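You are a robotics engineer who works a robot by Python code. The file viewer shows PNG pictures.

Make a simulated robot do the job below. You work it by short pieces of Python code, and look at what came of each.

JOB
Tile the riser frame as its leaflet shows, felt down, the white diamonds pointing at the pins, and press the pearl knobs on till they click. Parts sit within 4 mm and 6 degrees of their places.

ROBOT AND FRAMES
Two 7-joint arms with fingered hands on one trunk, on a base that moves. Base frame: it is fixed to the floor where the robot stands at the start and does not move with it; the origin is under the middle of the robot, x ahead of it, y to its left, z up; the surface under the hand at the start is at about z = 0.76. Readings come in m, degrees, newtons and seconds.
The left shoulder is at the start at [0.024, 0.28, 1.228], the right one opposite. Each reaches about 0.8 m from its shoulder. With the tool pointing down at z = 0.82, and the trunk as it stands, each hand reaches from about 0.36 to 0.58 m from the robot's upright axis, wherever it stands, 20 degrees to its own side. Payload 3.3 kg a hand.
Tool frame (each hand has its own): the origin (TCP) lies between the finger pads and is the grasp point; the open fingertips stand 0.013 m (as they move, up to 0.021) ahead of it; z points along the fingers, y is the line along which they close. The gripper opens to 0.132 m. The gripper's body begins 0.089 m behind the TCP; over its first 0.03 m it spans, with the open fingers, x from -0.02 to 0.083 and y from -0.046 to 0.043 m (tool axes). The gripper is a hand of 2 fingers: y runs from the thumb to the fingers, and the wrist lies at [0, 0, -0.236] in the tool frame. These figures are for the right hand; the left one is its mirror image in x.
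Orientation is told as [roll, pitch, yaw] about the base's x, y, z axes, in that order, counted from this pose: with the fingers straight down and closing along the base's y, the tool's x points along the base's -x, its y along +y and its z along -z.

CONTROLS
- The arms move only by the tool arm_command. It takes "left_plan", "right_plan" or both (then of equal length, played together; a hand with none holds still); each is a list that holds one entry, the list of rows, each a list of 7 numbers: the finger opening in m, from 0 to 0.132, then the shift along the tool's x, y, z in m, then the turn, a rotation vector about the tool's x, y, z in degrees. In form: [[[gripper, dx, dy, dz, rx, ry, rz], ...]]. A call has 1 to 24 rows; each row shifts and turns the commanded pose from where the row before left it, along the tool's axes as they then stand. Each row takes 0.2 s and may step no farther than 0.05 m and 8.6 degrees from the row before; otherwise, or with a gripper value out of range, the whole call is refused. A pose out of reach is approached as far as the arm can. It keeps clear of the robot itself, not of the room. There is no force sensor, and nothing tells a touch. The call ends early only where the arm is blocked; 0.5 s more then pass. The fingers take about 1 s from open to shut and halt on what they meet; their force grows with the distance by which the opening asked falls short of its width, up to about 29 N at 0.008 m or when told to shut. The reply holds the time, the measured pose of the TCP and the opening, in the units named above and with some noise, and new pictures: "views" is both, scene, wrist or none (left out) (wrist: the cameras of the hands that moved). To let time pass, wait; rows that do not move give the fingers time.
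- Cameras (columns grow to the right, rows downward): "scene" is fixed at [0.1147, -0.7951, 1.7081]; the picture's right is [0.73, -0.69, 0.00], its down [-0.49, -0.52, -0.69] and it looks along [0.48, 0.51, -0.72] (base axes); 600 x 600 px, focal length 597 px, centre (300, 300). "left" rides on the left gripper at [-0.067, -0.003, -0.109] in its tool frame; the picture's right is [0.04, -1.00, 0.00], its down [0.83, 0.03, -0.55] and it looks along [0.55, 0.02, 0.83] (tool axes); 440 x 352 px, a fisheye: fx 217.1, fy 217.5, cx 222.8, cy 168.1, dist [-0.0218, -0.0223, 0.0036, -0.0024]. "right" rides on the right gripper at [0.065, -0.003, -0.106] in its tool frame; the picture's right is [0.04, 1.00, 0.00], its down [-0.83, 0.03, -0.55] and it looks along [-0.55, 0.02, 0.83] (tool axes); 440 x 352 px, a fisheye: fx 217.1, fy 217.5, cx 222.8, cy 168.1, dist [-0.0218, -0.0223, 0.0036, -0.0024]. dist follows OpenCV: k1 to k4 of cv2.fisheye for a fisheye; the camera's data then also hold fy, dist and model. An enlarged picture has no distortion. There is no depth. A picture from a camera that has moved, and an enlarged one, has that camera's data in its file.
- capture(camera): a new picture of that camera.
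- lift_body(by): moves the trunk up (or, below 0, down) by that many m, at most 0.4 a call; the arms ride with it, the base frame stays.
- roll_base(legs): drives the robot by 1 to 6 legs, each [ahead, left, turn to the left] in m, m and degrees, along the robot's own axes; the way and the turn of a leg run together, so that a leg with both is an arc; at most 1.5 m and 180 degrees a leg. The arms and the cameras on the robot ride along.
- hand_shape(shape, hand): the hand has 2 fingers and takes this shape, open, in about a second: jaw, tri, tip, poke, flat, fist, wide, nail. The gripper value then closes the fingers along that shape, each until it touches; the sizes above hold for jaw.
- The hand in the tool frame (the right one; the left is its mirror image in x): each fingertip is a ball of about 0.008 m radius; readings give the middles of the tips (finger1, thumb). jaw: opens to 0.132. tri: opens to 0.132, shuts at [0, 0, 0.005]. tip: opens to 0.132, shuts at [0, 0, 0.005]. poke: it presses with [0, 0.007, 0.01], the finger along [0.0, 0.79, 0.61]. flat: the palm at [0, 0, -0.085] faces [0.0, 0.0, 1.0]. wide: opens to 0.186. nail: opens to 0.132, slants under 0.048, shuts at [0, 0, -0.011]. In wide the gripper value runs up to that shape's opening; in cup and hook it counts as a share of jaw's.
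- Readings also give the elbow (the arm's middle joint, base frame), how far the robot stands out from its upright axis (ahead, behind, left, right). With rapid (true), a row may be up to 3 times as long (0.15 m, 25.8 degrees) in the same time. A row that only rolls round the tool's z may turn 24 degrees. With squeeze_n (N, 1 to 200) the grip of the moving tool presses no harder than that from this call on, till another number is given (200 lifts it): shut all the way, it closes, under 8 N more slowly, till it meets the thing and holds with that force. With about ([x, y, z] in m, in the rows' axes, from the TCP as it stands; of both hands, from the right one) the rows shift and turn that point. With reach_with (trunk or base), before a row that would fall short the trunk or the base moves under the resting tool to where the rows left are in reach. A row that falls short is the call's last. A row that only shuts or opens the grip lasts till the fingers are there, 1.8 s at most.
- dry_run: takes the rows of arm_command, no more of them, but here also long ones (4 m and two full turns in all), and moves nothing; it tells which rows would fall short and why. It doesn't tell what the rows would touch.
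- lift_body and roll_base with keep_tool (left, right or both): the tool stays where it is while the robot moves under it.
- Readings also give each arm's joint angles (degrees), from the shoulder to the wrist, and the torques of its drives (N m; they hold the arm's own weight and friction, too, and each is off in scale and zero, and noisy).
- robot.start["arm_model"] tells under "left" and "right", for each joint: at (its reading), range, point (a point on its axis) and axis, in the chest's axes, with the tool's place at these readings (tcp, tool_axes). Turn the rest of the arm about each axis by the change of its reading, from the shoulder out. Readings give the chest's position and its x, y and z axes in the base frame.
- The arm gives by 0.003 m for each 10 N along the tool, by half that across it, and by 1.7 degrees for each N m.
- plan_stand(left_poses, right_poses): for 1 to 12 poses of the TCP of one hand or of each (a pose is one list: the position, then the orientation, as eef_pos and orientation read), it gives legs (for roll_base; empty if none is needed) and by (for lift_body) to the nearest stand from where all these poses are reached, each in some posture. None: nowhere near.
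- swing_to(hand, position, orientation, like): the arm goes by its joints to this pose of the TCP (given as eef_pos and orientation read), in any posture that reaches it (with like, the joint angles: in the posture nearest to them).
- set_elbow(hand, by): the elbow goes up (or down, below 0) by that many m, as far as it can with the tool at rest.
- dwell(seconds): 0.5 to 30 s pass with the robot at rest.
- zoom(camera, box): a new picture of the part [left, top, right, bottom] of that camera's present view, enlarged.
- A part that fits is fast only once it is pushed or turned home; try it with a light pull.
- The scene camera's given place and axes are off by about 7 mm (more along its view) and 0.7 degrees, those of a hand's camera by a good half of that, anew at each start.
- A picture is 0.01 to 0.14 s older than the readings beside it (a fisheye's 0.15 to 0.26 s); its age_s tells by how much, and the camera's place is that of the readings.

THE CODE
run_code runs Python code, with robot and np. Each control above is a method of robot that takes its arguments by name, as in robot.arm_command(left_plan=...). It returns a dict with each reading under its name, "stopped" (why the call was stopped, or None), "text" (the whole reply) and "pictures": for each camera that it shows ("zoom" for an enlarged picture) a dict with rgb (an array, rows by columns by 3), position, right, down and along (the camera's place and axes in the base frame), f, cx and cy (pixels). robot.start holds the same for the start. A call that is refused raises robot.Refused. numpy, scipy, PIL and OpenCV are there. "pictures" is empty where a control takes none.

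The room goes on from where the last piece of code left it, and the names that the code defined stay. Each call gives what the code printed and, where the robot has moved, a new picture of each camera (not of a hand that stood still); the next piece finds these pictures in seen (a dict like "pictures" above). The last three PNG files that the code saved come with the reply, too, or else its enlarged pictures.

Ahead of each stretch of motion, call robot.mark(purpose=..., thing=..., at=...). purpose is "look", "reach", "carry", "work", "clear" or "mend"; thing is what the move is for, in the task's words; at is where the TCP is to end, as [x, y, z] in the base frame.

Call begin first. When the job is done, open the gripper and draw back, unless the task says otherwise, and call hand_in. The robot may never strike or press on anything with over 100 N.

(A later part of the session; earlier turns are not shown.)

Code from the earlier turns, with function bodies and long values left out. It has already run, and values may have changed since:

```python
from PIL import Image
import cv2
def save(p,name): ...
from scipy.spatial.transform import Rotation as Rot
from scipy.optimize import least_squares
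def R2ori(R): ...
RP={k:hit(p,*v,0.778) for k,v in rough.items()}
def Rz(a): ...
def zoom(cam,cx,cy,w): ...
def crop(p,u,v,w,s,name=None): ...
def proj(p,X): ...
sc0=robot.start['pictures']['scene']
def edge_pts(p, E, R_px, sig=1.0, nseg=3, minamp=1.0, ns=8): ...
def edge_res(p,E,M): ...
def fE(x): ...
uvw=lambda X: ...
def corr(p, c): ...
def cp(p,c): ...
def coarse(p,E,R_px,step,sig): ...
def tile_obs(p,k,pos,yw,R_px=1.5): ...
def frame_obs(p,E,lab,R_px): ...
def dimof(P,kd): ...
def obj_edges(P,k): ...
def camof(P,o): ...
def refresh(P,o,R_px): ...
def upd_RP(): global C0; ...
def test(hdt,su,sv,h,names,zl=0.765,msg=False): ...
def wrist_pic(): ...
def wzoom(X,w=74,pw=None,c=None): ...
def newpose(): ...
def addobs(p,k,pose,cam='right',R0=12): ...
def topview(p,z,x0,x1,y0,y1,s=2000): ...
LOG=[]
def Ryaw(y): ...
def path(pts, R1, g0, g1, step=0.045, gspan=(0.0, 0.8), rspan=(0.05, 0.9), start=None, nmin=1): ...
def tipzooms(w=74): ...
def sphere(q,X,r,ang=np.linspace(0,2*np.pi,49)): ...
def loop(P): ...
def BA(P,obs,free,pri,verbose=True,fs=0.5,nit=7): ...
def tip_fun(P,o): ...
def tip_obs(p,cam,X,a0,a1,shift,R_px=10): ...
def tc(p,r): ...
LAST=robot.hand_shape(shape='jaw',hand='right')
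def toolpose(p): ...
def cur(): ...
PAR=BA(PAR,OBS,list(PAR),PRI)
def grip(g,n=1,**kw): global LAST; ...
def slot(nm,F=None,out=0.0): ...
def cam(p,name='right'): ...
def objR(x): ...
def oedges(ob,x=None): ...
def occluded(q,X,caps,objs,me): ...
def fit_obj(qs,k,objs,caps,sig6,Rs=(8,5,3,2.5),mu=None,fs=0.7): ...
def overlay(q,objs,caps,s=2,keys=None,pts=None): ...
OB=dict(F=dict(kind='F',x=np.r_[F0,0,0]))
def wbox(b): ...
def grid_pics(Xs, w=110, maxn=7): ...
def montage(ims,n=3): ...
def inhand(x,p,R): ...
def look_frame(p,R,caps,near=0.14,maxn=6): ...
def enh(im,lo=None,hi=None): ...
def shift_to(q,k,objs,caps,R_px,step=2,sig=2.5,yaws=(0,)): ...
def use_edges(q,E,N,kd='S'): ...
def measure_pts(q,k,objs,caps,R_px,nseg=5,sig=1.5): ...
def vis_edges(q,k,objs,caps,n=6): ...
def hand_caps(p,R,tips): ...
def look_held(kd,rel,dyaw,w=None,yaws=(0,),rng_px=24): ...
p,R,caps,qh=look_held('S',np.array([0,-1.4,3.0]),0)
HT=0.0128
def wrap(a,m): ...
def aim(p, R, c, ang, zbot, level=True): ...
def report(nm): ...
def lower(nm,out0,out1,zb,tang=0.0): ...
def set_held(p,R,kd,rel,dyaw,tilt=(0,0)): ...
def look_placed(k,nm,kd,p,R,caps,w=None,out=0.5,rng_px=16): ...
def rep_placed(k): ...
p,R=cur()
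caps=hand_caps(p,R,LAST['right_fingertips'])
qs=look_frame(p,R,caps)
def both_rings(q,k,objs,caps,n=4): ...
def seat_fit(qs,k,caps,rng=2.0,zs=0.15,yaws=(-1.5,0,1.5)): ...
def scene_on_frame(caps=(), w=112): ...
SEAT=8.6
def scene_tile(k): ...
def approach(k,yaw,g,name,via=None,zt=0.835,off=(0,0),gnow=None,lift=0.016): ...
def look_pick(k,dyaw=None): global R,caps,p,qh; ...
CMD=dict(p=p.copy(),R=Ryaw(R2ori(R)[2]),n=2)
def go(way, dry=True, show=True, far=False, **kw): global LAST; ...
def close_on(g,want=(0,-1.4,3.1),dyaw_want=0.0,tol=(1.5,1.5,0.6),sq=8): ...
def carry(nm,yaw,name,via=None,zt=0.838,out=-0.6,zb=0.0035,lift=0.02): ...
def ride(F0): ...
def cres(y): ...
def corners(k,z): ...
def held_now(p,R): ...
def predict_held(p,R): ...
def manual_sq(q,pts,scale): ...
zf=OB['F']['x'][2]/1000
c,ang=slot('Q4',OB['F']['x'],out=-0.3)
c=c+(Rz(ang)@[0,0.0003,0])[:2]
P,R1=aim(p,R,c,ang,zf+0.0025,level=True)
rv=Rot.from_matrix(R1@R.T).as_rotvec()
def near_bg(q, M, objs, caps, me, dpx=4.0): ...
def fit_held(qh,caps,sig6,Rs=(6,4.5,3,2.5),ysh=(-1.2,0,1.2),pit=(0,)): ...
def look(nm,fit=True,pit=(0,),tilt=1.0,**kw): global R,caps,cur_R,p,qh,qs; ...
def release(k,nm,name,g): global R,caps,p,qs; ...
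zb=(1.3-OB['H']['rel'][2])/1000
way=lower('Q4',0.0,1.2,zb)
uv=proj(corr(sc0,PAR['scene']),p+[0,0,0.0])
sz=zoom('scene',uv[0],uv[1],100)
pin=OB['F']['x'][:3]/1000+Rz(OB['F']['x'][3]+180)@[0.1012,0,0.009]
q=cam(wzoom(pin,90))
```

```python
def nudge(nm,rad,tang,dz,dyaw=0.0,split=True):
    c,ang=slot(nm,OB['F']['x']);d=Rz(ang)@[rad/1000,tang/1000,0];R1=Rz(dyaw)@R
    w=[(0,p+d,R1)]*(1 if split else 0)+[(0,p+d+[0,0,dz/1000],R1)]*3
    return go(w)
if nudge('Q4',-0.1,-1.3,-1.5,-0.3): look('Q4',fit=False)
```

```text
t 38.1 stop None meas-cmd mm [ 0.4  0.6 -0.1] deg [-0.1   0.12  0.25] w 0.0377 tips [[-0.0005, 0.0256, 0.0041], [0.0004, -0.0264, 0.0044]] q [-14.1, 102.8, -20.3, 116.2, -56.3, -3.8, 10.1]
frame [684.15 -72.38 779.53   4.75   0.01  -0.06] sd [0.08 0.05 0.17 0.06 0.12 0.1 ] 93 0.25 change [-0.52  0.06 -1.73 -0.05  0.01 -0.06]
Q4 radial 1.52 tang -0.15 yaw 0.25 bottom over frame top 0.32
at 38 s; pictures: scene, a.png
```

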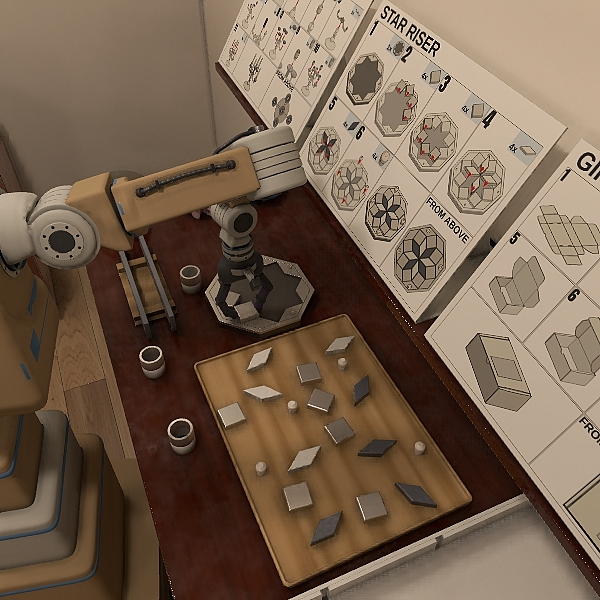

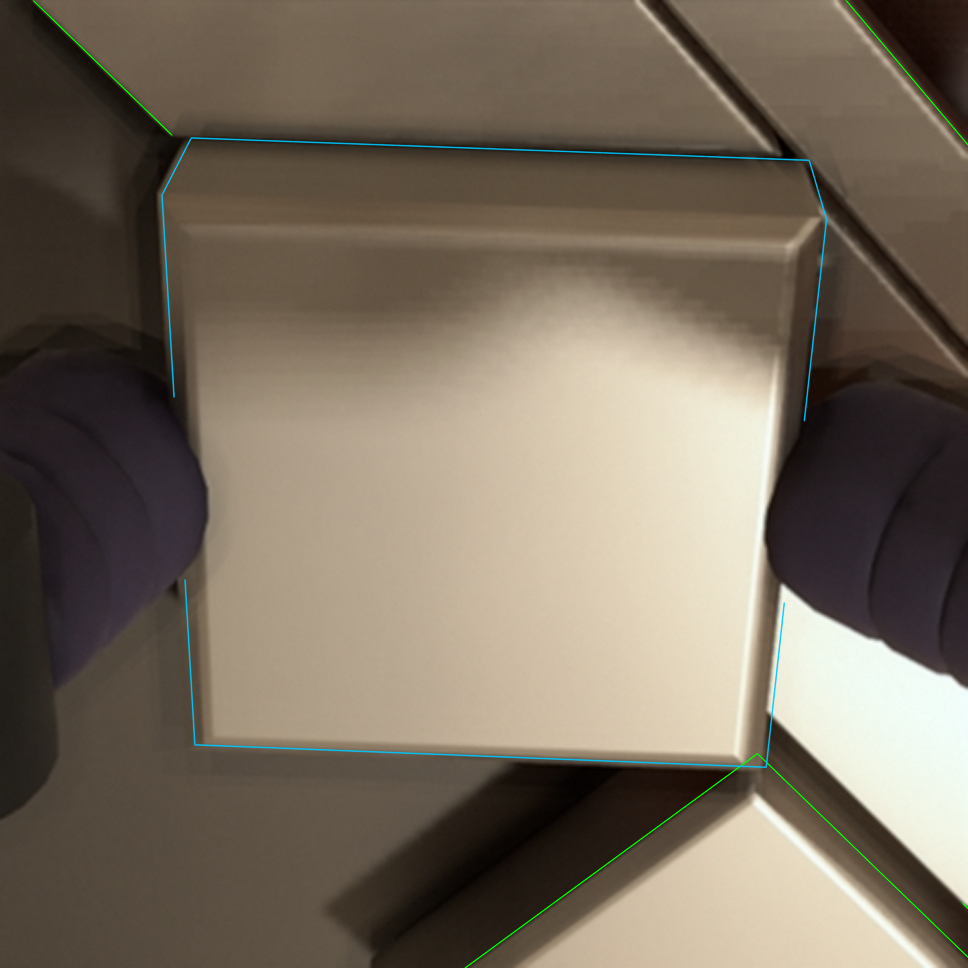

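```python
c,ang=slot('Q4',OB['F']['x']);d=Rz(ang)@[-0.0004,-0.0004,0]
go([(0,p+d,R)]);release('S3','Q4','square tile 2',0.047)
uv=proj(corr(sc0,PAR['scene']),p+[0,0,0.0]);sz=zoom('scene',uv[0],uv[1],100);Image.fromarray(enh(crop(sz,290,320,260,4),10,220)).save('c.png')
```

```text
t 38.6 stop None meas-cmd mm [ 0.2 -0.  -0.2] deg [-0.16  0.18  0.23] w 0.0376 tips [[-0.0005, 0.0256, 0.0041], [0.0004, -0.0264, 0.0044]] q [-14.4, 102.6, -19.7, 116.0, -56.8, -3.8, 10.0]
grip t 39.9 None w 0.046 [[-0.0002, 0.0272, 0.0046], [0.0, -0.0299, 0.0042]]
frame [684.23 -73.68 780.35   4.79   0.07  -0.07] sd [0.08 0.06 0.18 0.05 0.12 0.1 ] 102 0.34 change [ 0.07 -1.3   0.82  0.04  0.07 -0.07]
S3 Q4 radial -0.33 tang 0.97 yaw -0.28 top over frame 8.61 tilt 0.0 -0.0 31 0.66
at 40 s; pictures: scene, right, a.png, c.png
```

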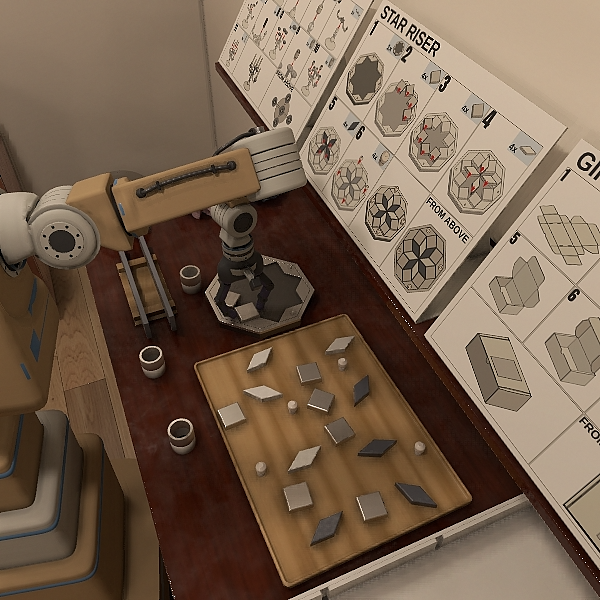

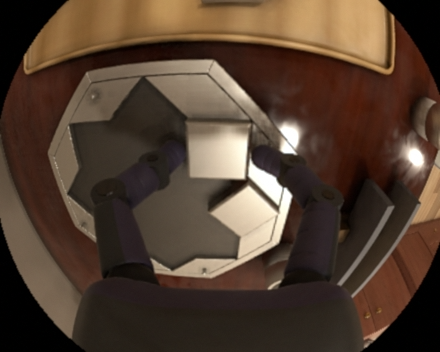

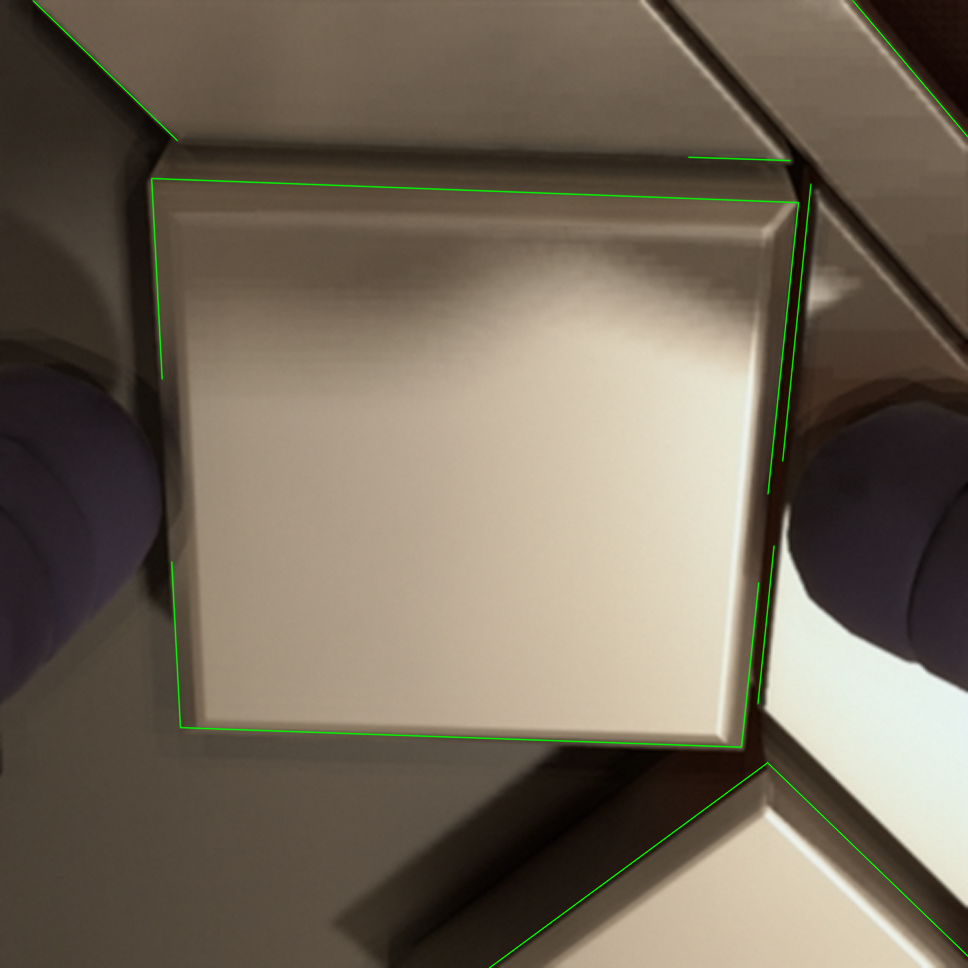

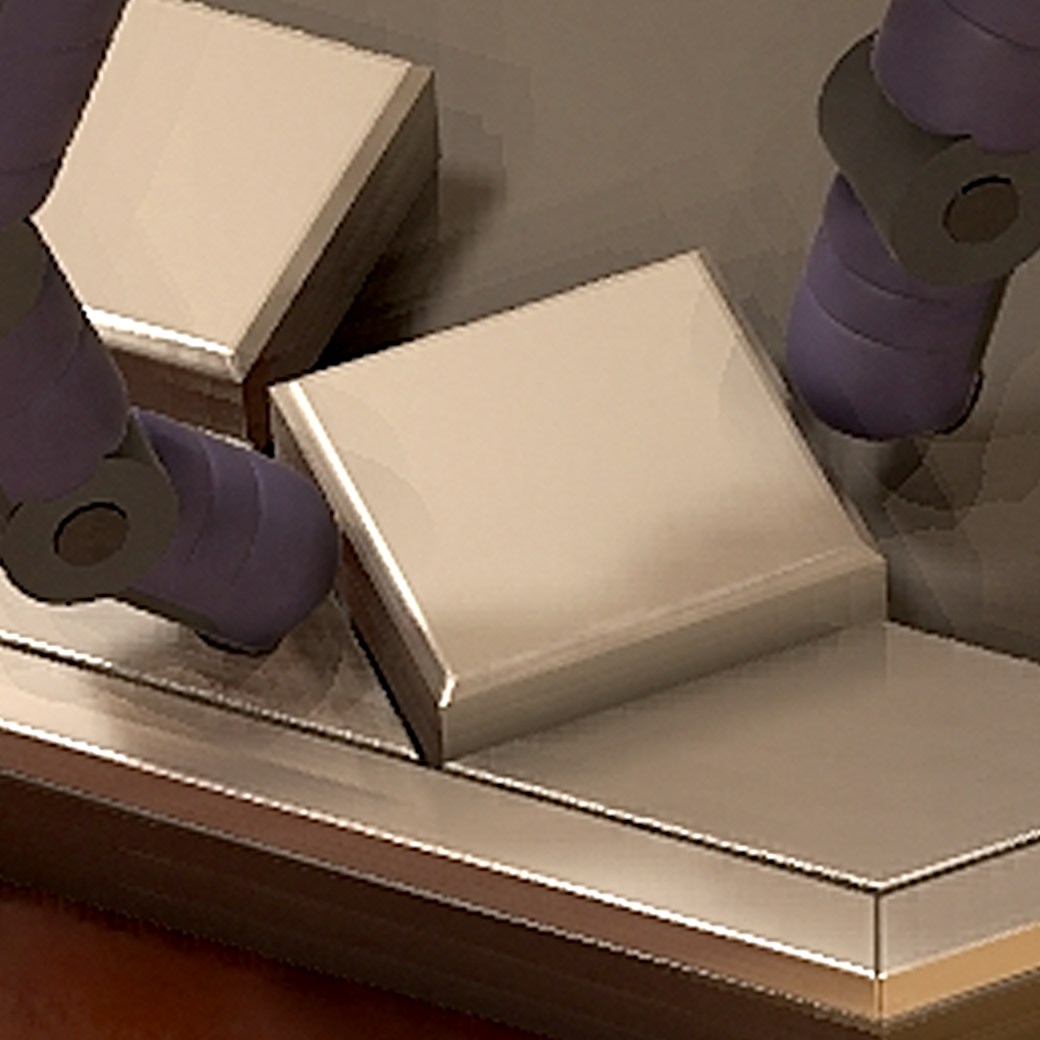

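```python
y_t=(R.T@(OB['S3']['x'][:3]-p*1000))[1]-20.53;sh=y_t+1.8+0.6+23.5;print(y_t,sh)
Pn=p+R@[0,sh/1000,0]+[0,0,0.0006]
robot.mark(purpose='work',thing='square tile 2 (push into its corner)',at=[float(v) for v in Pn])
go([(0.043,p+[0,0,0.0006],R),(0.043,(p+Pn)/2+[0,0,0.0003],R),(0.043,Pn,R),(0.043,Pn,R),(0.043,Pn,R)])
def relook(k):
    global p,R,caps,qs
    p,R=cur();caps=hand_caps(p,R,LAST['right_fingertips']);F0=OB['F']['x'].copy();qs=look_frame(p,R,caps);ride(F0)
    q=cam(wzoom(OB[k]['x'][:3]/1000,96 if OB[k]['kind']=='S' else 135));OB[k]['x'][2]=OB['F']['x'][2]+SEAT;seat_fit([q],k,caps);rep_placed(k)
    Image.fromarray(overlay(q,OB,caps,2.2)).save('a.png')
relook('S3')
```

```text
-22.708452609789095 3.191547390210907
t 41.4 stop None meas-cmd mm [ 1.4 -0.2  2. ] deg [-0.15  0.12  0.14] w 0.0419 tips [[-0.0002, 0.028, 0.0044], [0.0, -0.0303, 0.0048]] q [-14.5, 102.5, -19.2, 116.6, -57.1, -4.1, 10.7]
frame [684.19 -73.54 781.24   4.82   0.01  -0.11] sd [0.06 0.06 0.19 0.06 0.13 0.1 ] 99 0.33 change [-0.04  0.14  0.89  0.03  0.01 -0.11]
S3 Q4 radial 0.94 tang -0.71 yaw -0.17 top over frame 8.59 tilt 0.0 -0.0 35 0.27
at 41 s; pictures: scene, right, a.png
```

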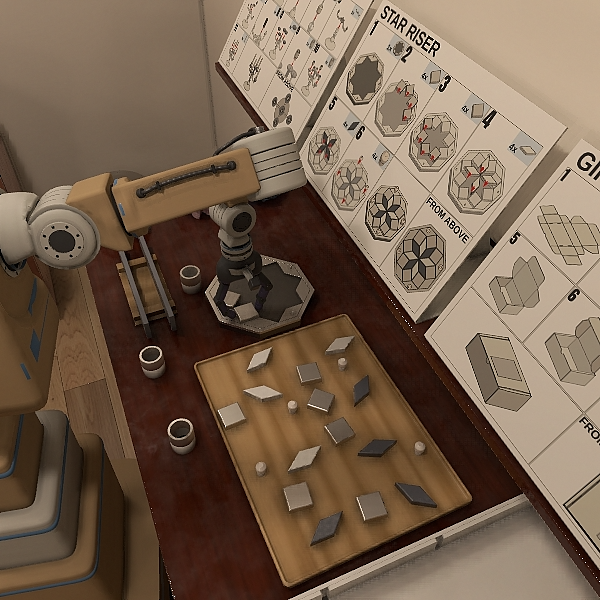

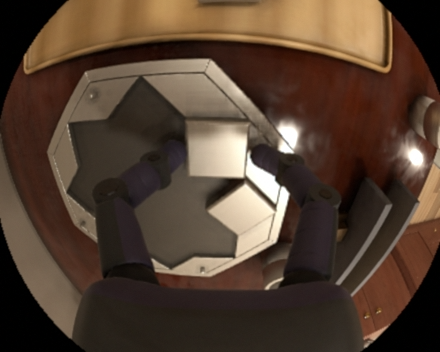

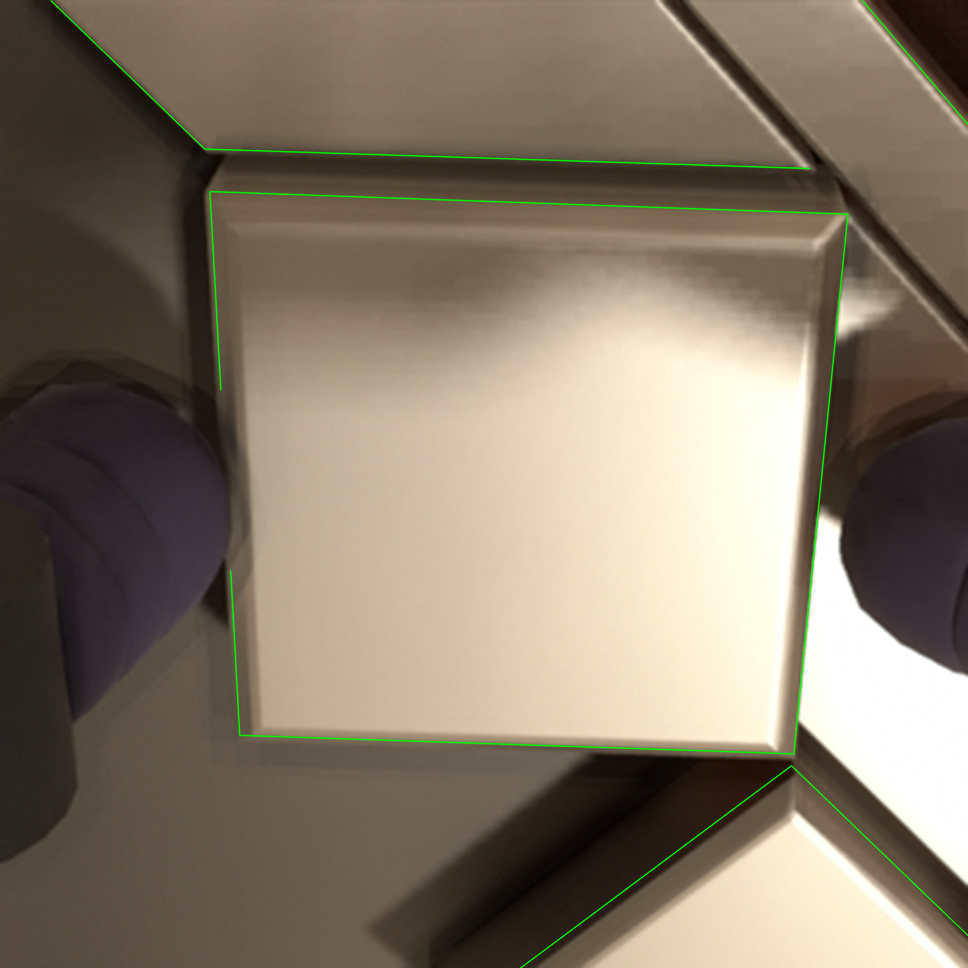

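```python
def approach(k,yaw,g,name,via=None,zt=0.835,off=(0,0),gnow=None,lift=0.016,zrel=0.0037,pre=None):
    p,R=CMD['p'],CMD['R'];R1=Ryaw(yaw);T=np.r_[RP[k][:2],RP[k][2]+zrel]-R1@[off[0]/1000,off[1]/1000-0.0008,0]+BIAS
    gnow=g if gnow is None else gnow
    robot.mark(purpose='reach',thing=name,at=[float(v) for v in T])
    s0=p+[0,0,lift]+(0 if pre is None else pre);d=T-p;d[2]=0;u=d/np.linalg.norm(d)
    mid=[np.r_[(s0+u*0.035)[:2],max(zt-0.008,s0[2]+0.008)]]+([np.r_[via,zt]] if via is not None else [np.r_[(p+d/2)[:2],zt]])+[np.r_[(T-u*0.03)[:2],max(zt-0.012,T[2]+0.03)]]
    way=[(gnow,p+(s0-p)*0.4,R),(gnow,s0,R)]+path(mid+[T+[0,0,0.018]],R1,gnow,g,start=(s0,R),step=0.045,gspan=(0.05,0.5),rspan=(0.0,0.97))
    way+=[(g,T+[0,0,0.009],R1),(g,T+[0,0,0.002],R1),(g,T,R1),(g,T,R1)]
    if len(way)>24: print('too long',len(way));return False
    return go(way,far=True)
BIAS=np.array([-0.0005,-0.0008,0.0005])
def close_on(g,want=(0,-0.8,3.7),dyaw_want=0.0,tol=(1.5,1.8,0.7),sq=6):
    global p,R,caps,qh,cur_R
    h=OB['H'];d=h['rel']-np.array(want);dy=h['dyaw']-dyaw_want;rel=h['rel'].copy();dyw=h['dyaw']
    if (np.abs(d)>tol).any() or abs(dy)>2:
        if not go([(g,p+R@d/1000,Rz(dy)@R)]): return False
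        rel=np.array(want,float);dyw=dyaw_want
    grip(0.0,squeeze_n=sq);t=LAST['right_fingertips'];rel[1]=(t[0][1]+t[1][1])*500
    p,R,caps,qh=look_held(h['kind'],rel,dyw,rng_px=16,yaws=(0,) if h['kind']=='S' else (-2,0,2));OB['H']['x'][4:]=0;held_now(p,R)
    Image.fromarray(overlay(qh,OB,caps,1.6)).save('b.png');return True
def carry(nm,yaw,name,via=None,zt=0.84,out=-3.5,tang=3.5,zb=0.0042,lift=0.02):
    p,R=CMD['p'],CMD['R'];h=OB['H'];R1=Ryaw(yaw);F=FREF;c,ang=slot(nm,F,out=out);c=c+(Rz(ang)@[0,tang/1000,0])[:2]
    T=np.r_[c,F[2]/1000+zb+HT]-R1@h['T'][0]/1000
    robot.mark(purpose='carry',thing=name,at=[float(T[0]),float(T[1]),float(F[2]/1000+0.015)])
    s0=p+[0,0,lift];d=T-p;d[2]=0;u=d/np.linalg.norm(d)
    mid=[np.r_[(p+u*0.025)[:2],zt-0.012]]+([np.r_[via,zt]] if via is not None else [np.r_[(p+d/2)[:2],zt]])+[np.r_[(T-u*0.025)[:2],max(zt-0.008,T[2]+0.022)]]
    way=[(0,p+[0,0,lift*0.35],R),(0,s0,R)]+path(mid+[T+[0,0,0.015]],R1,0,0,start=(s0,R),step=0.042,rspan=(0.03,0.95))
    way+=[(0,T+[0,0,0.006],R1),(0,T,R1),(0,T,R1),(0,T,R1)]
    if len(way)>24: print('too long',len(way));return False
    return go(way,far=True)
FREF=np.array([684.4,-73.2,780.7,4.72])
def frame_ok():
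    q=scene_on_frame();d=q['F'][:4]-FSC[:4];print('frame in scene moved',d.round(2));return np.abs(d).max()<1.5
FSC=np.array([684.35,-71.25,781.04,4.66])
if scene_tile('S2'):
    if approach('S2',PAR['S2'][2]-90,0.051,'square tile 3',gnow=0.047,via=[0.555,-0.2],zt=0.826,pre=R@[0,-0.001,0]): look_pick('S2')
```

```text
scene S2 shift [-0.15 -0.88  0.05] 33 0.36
t 45.5 stop None meas-cmd mm [ 0.2 -0.7 -0.9] deg [-0.28 -0.11  0.13] w 0.0501 tips [[-0.0003, 0.0331, 0.0046], [0.0, -0.0337, 0.0055]] q [24.0, 116.3, -126.8, 137.0, 12.1, -22.2, 53.4]
held [ 443.4  -276.2   779.28  -16.32   -0.07    0.36] sd [0.07 0.05 0.15 0.15 0.41 0.37] 44 0.14 in hand [0.38 0.52 3.01] 0.03
at 45 s; pictures: scene, right, a.png
```

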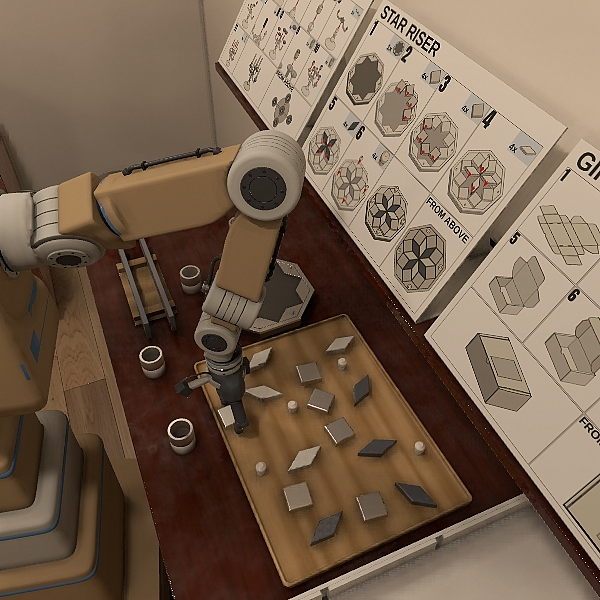

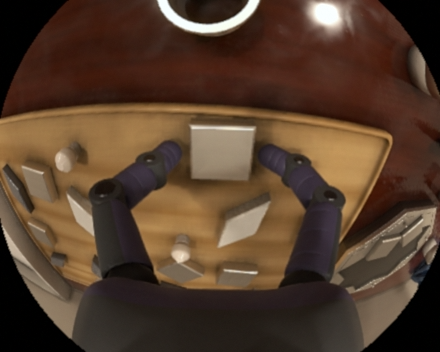

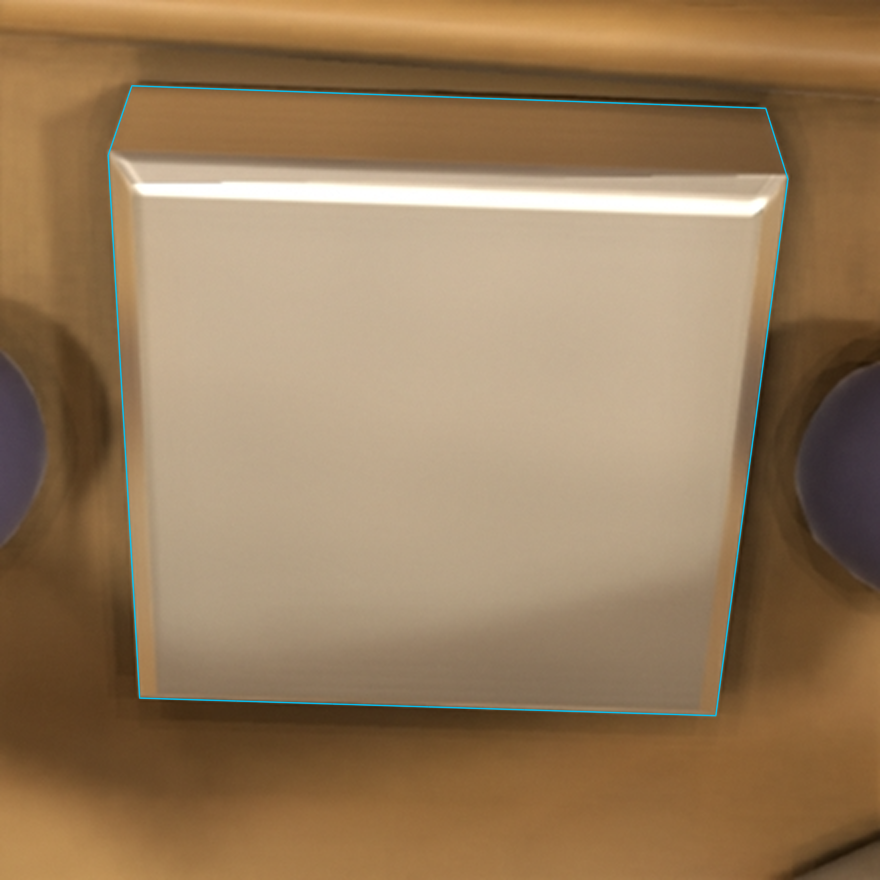

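```python
if close_on(0.051) and frame_ok():
    if carry('Q5',FREF[3]-67.5,'square tile 3 to the riser frame',via=[0.56,-0.225],zt=0.832): look('Q5')
```

```text
grip t 46.7 None w 0.038 [[0.0004, 0.0268, 0.0042], [0.0001, -0.026, 0.0041]]
held [ 443.31 -276.16  779.2   -16.27   -0.06    0.39] sd [0.08 0.05 0.19 0.17 0.42 0.41] 33 0.15 in hand [0.47 0.55 3.09] 0.08
frame in scene moved [-0.12 -0.16  0.2   0.01]
t 49.8 stop None meas-cmd mm [ 0.2  0.6 -0.6] deg [-0.09 -0.23 -0.15] w 0.0373 tips [[0.0004, 0.0268, 0.0042], [0.0001, -0.026, 0.0041]] q [-1.1, 108.0, -42.5, 106.9, -42.1, 5.2, 133.1]
frame [684.34 -73.74 781.49   4.83  -0.06  -0.07] sd [0.18 0.22 0.14 0.16 0.13 0.13] 30 0.23 change [ 0.15 -0.21  0.25  0.01 -0.06 -0.07]
held [ 667.21 -138.62  795.99  -62.73    0.19    1.09] 32 34.5 0.22 in hand [0.34 0.54 4.23] 0.21
Q5 radial -4.81 tang 3.22 yaw -0.05 bottom over frame top 1.70
at 50 s; pictures: scene, right, b.png, a.png
```

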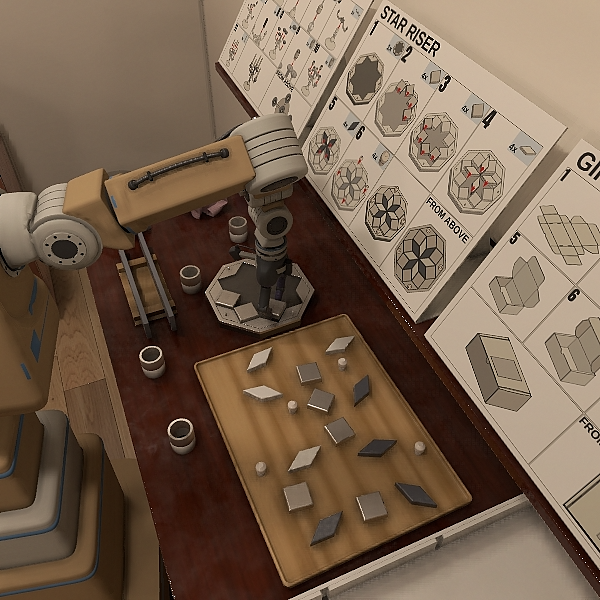

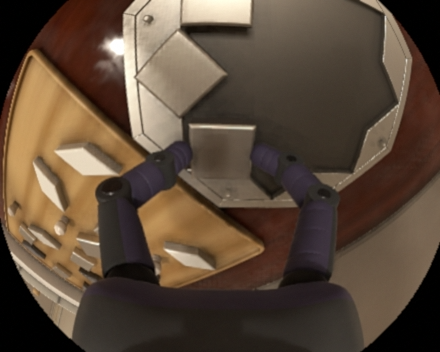

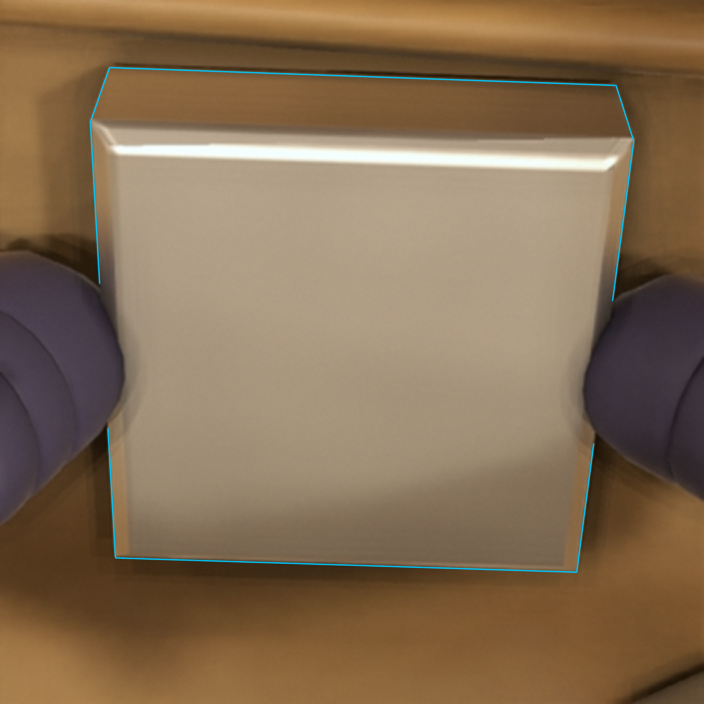

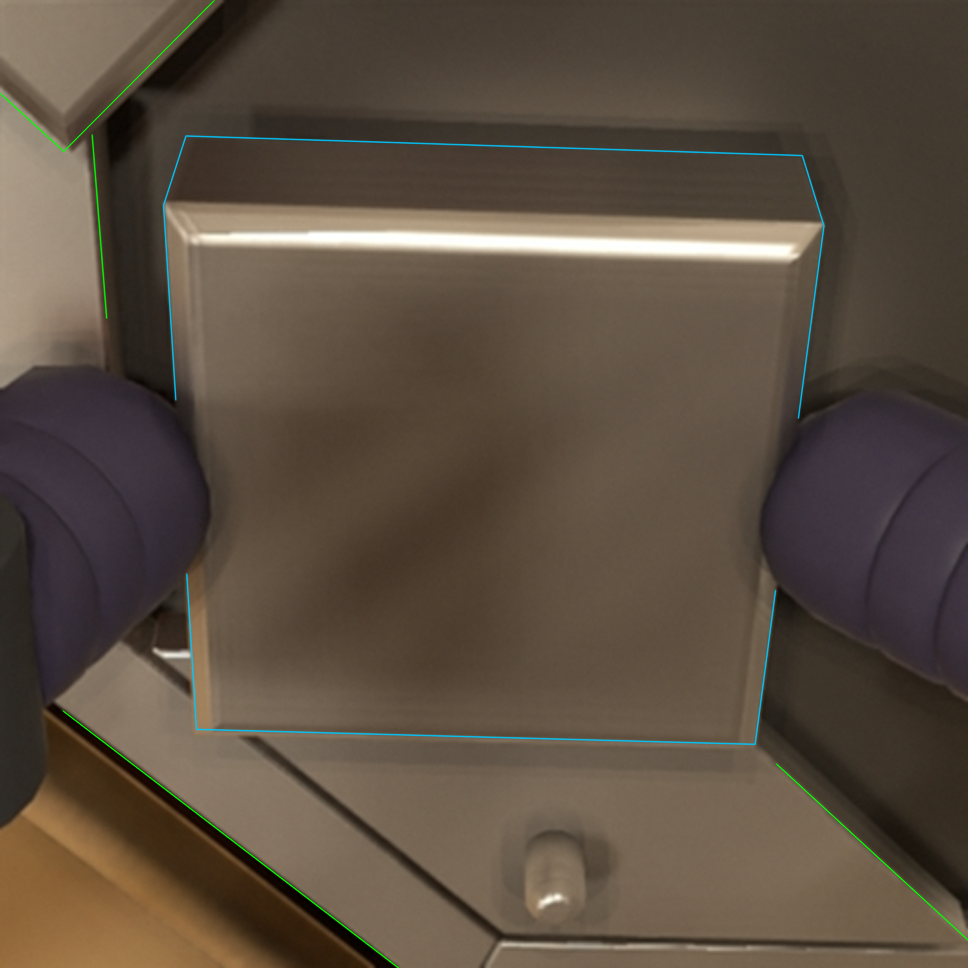

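```python
def look_frame(p,R,caps,near=0.19,maxn=7):
    pw=cam(wrist_pic());X=vis_edges(pw,'F',OB,caps,8).mean(1);X=X[np.linalg.norm(X[:,:2]-p[:2],axis=1)<near]
    qs=grid_pics(X,w=100,maxn=maxn);x0=OB['F']['x'].copy();x0[4:]=0;OB['F']['x']=x0.copy();pl={k:OB[k]['x'].copy() for k in OB if 'slot' in OB[k]}
    fit_obj(qs,'F',OB,caps,[3,3,1.5,1,.15,.15],Rs=(14,8,4,2.5))
    f=OB['F'];print('frame',f['x'].round(2),'sd',f['sd'].round(2),f['n'],round(f['med'],2),len(qs))
    return qs
look('Q5')
Image.fromarray(montage([overlay(q,OB,caps,1.0) for q in qs],4)).save('b.png')
```

```text
frame [684.33 -73.48 781.57   4.69  -0.12  -0.09] sd [0.1  0.13 0.08 0.08 0.09 0.09] 83 0.36 6
held [ 667.23 -138.6   796.16  -62.73    0.25    1.21] 31 35.1 0.15 in hand [0.35 0.57 4.07] 0.2
Q5 radial -4.63 tang 3.48 yaw 0.08 bottom over frame top 1.79
at 50 s; pictures: a.png, b.png
```

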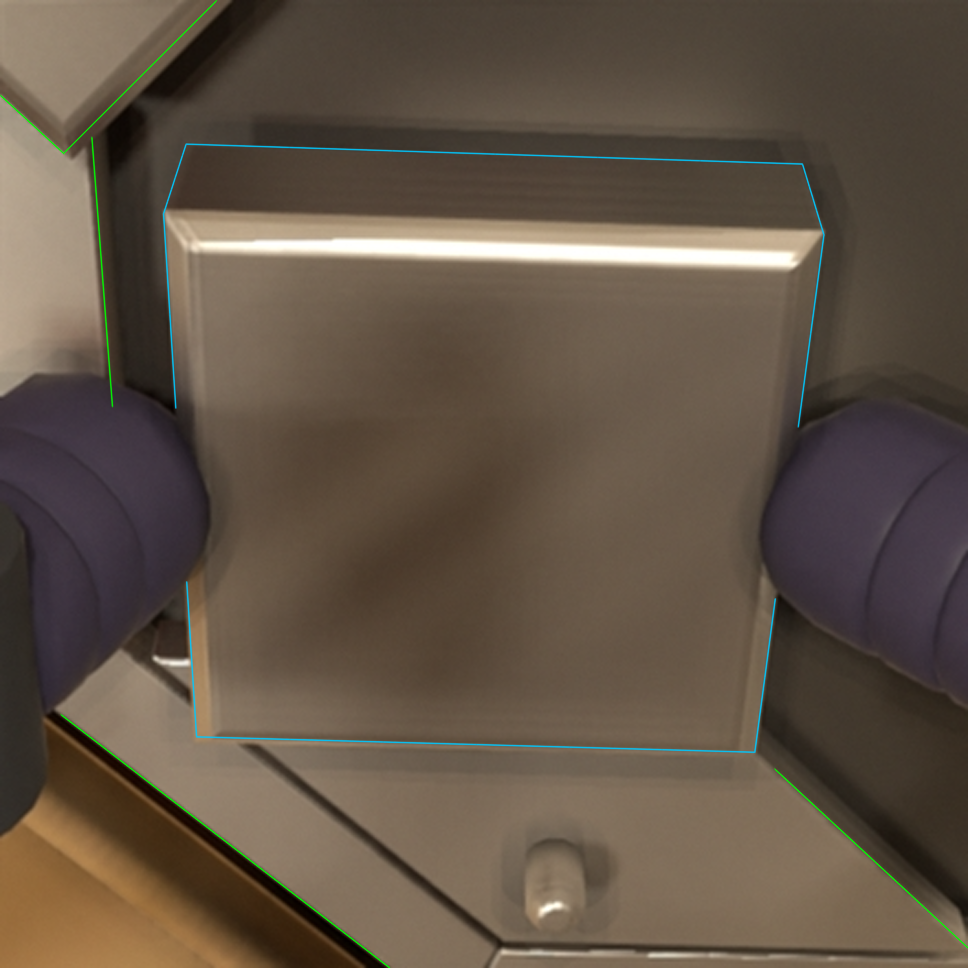

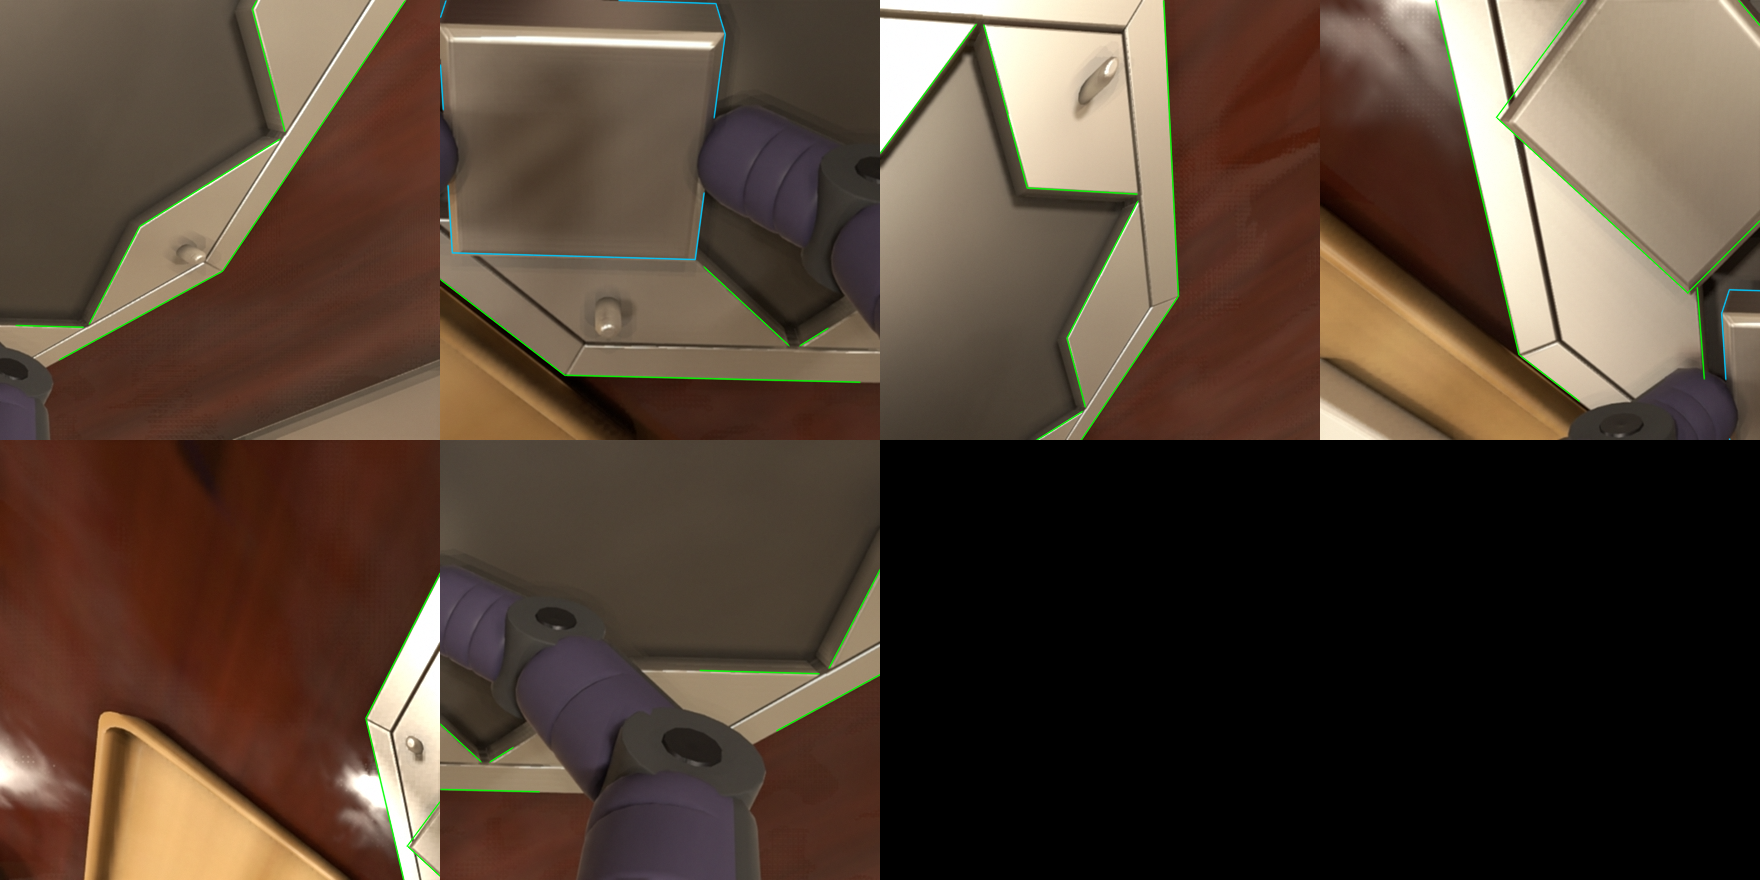

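```python
def slide(nm,pts):
    zf=OB['F']['x'][2]/1000;way=[]
    for o_,t_,z in pts:
        c,ang=slot(nm,OB['F']['x'],out=o_);c=c+(Rz(ang)@[0,t_/1000,0])[:2];P,R1=aim(p,R,c,ang,zf+z/1000,level=False);way.append((0.0,P,R1))
    return way+[way[-1]]*2
zb=15.2-OB['H']['rel'][2]-12.8
if go(slide('Q5',[(-3.8,2.6,0.2),(-2.2,1.2,zb),(-0.3,0.3,zb),(1.0,0.0,zb)])): look('Q5')
```

```text
t 51.1 stop None meas-cmd mm [-0.7 -0.4 -0.5] deg [-0.07 -0.24 -0.05] w 0.0371 tips [[0.0004, 0.0268, 0.0042], [-0.0004, -0.0261, 0.0052]] q [-0.5, 108.5, -45.2, 107.9, -39.9, 4.6, 133.1]
frame [683.11 -74.   781.     4.68  -0.15  -0.06] sd [0.11 0.13 0.09 0.09 0.09 0.09] 75 0.3 5
held [ 661.37 -143.44  792.4   -62.72    0.06    3.81] 33 39.3 0.26 in hand [0.56 0.65 4.22] 0.2
Q5 radial 0.53 tang -0.03 yaw 0.11 bottom over frame top -1.36
at 51 s; pictures: scene, right, a.png
```

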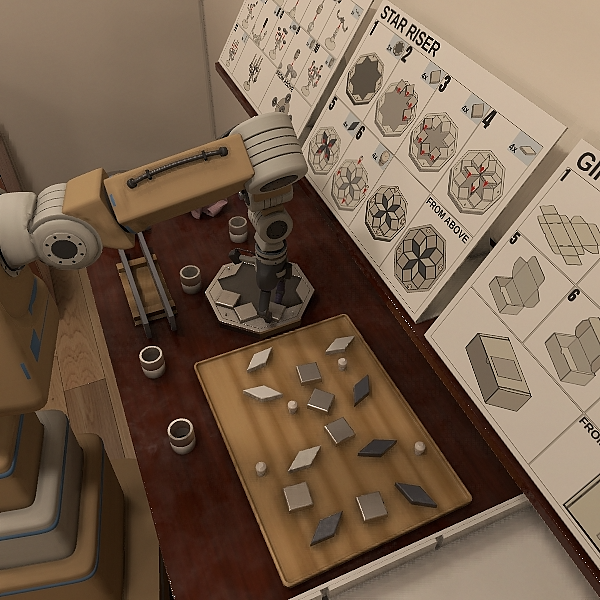

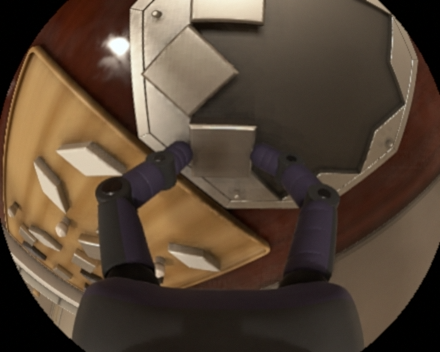

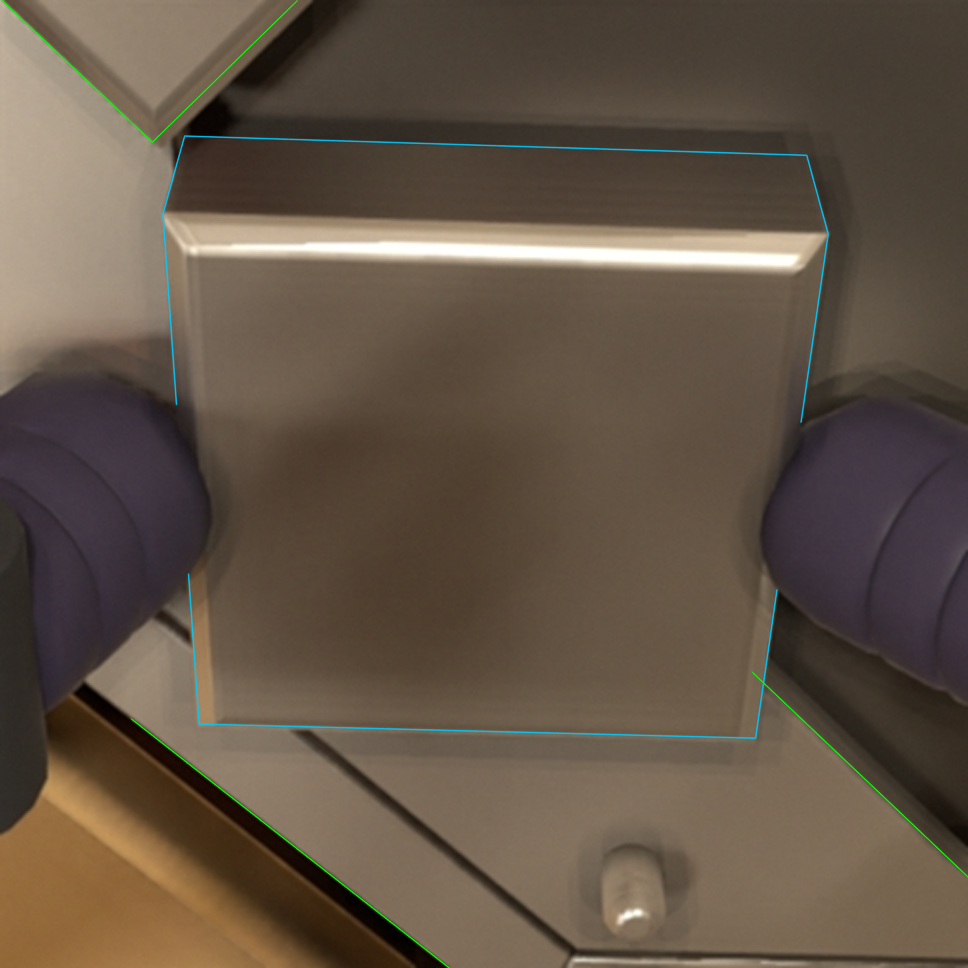

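```python
release('S2','Q5','square tile 3',0.047)
uv=proj(corr(sc0,PAR['scene']),p+[0,0,0.0]);sz=zoom('scene',uv[0],uv[1],100);Image.fromarray(enh(crop(sz,290,320,260,3.5),10,220)).save('c.png')
# the white bin beside the tray
q=cam(zoom('scene',400,500,200),'scene');qw=cam(robot.start['pictures']['right']);save(q,'b.png')
```

```text
grip t 52.1 None w 0.0472 [[0.0003, 0.0314, 0.0046], [-0.0003, -0.0326, 0.0045]]
frame [683.2  -73.46 780.3    4.65  -0.16  -0.03] sd [0.11 0.13 0.08 0.09 0.09 0.09] 76 0.34 5
S2 Q5 radial 0.66 tang -0.06 yaw -0.24 top over frame 8.61 tilt -0.0 0.0 39 0.52
at 52 s; pictures: scene, right, a.png, c.png, b.png
```

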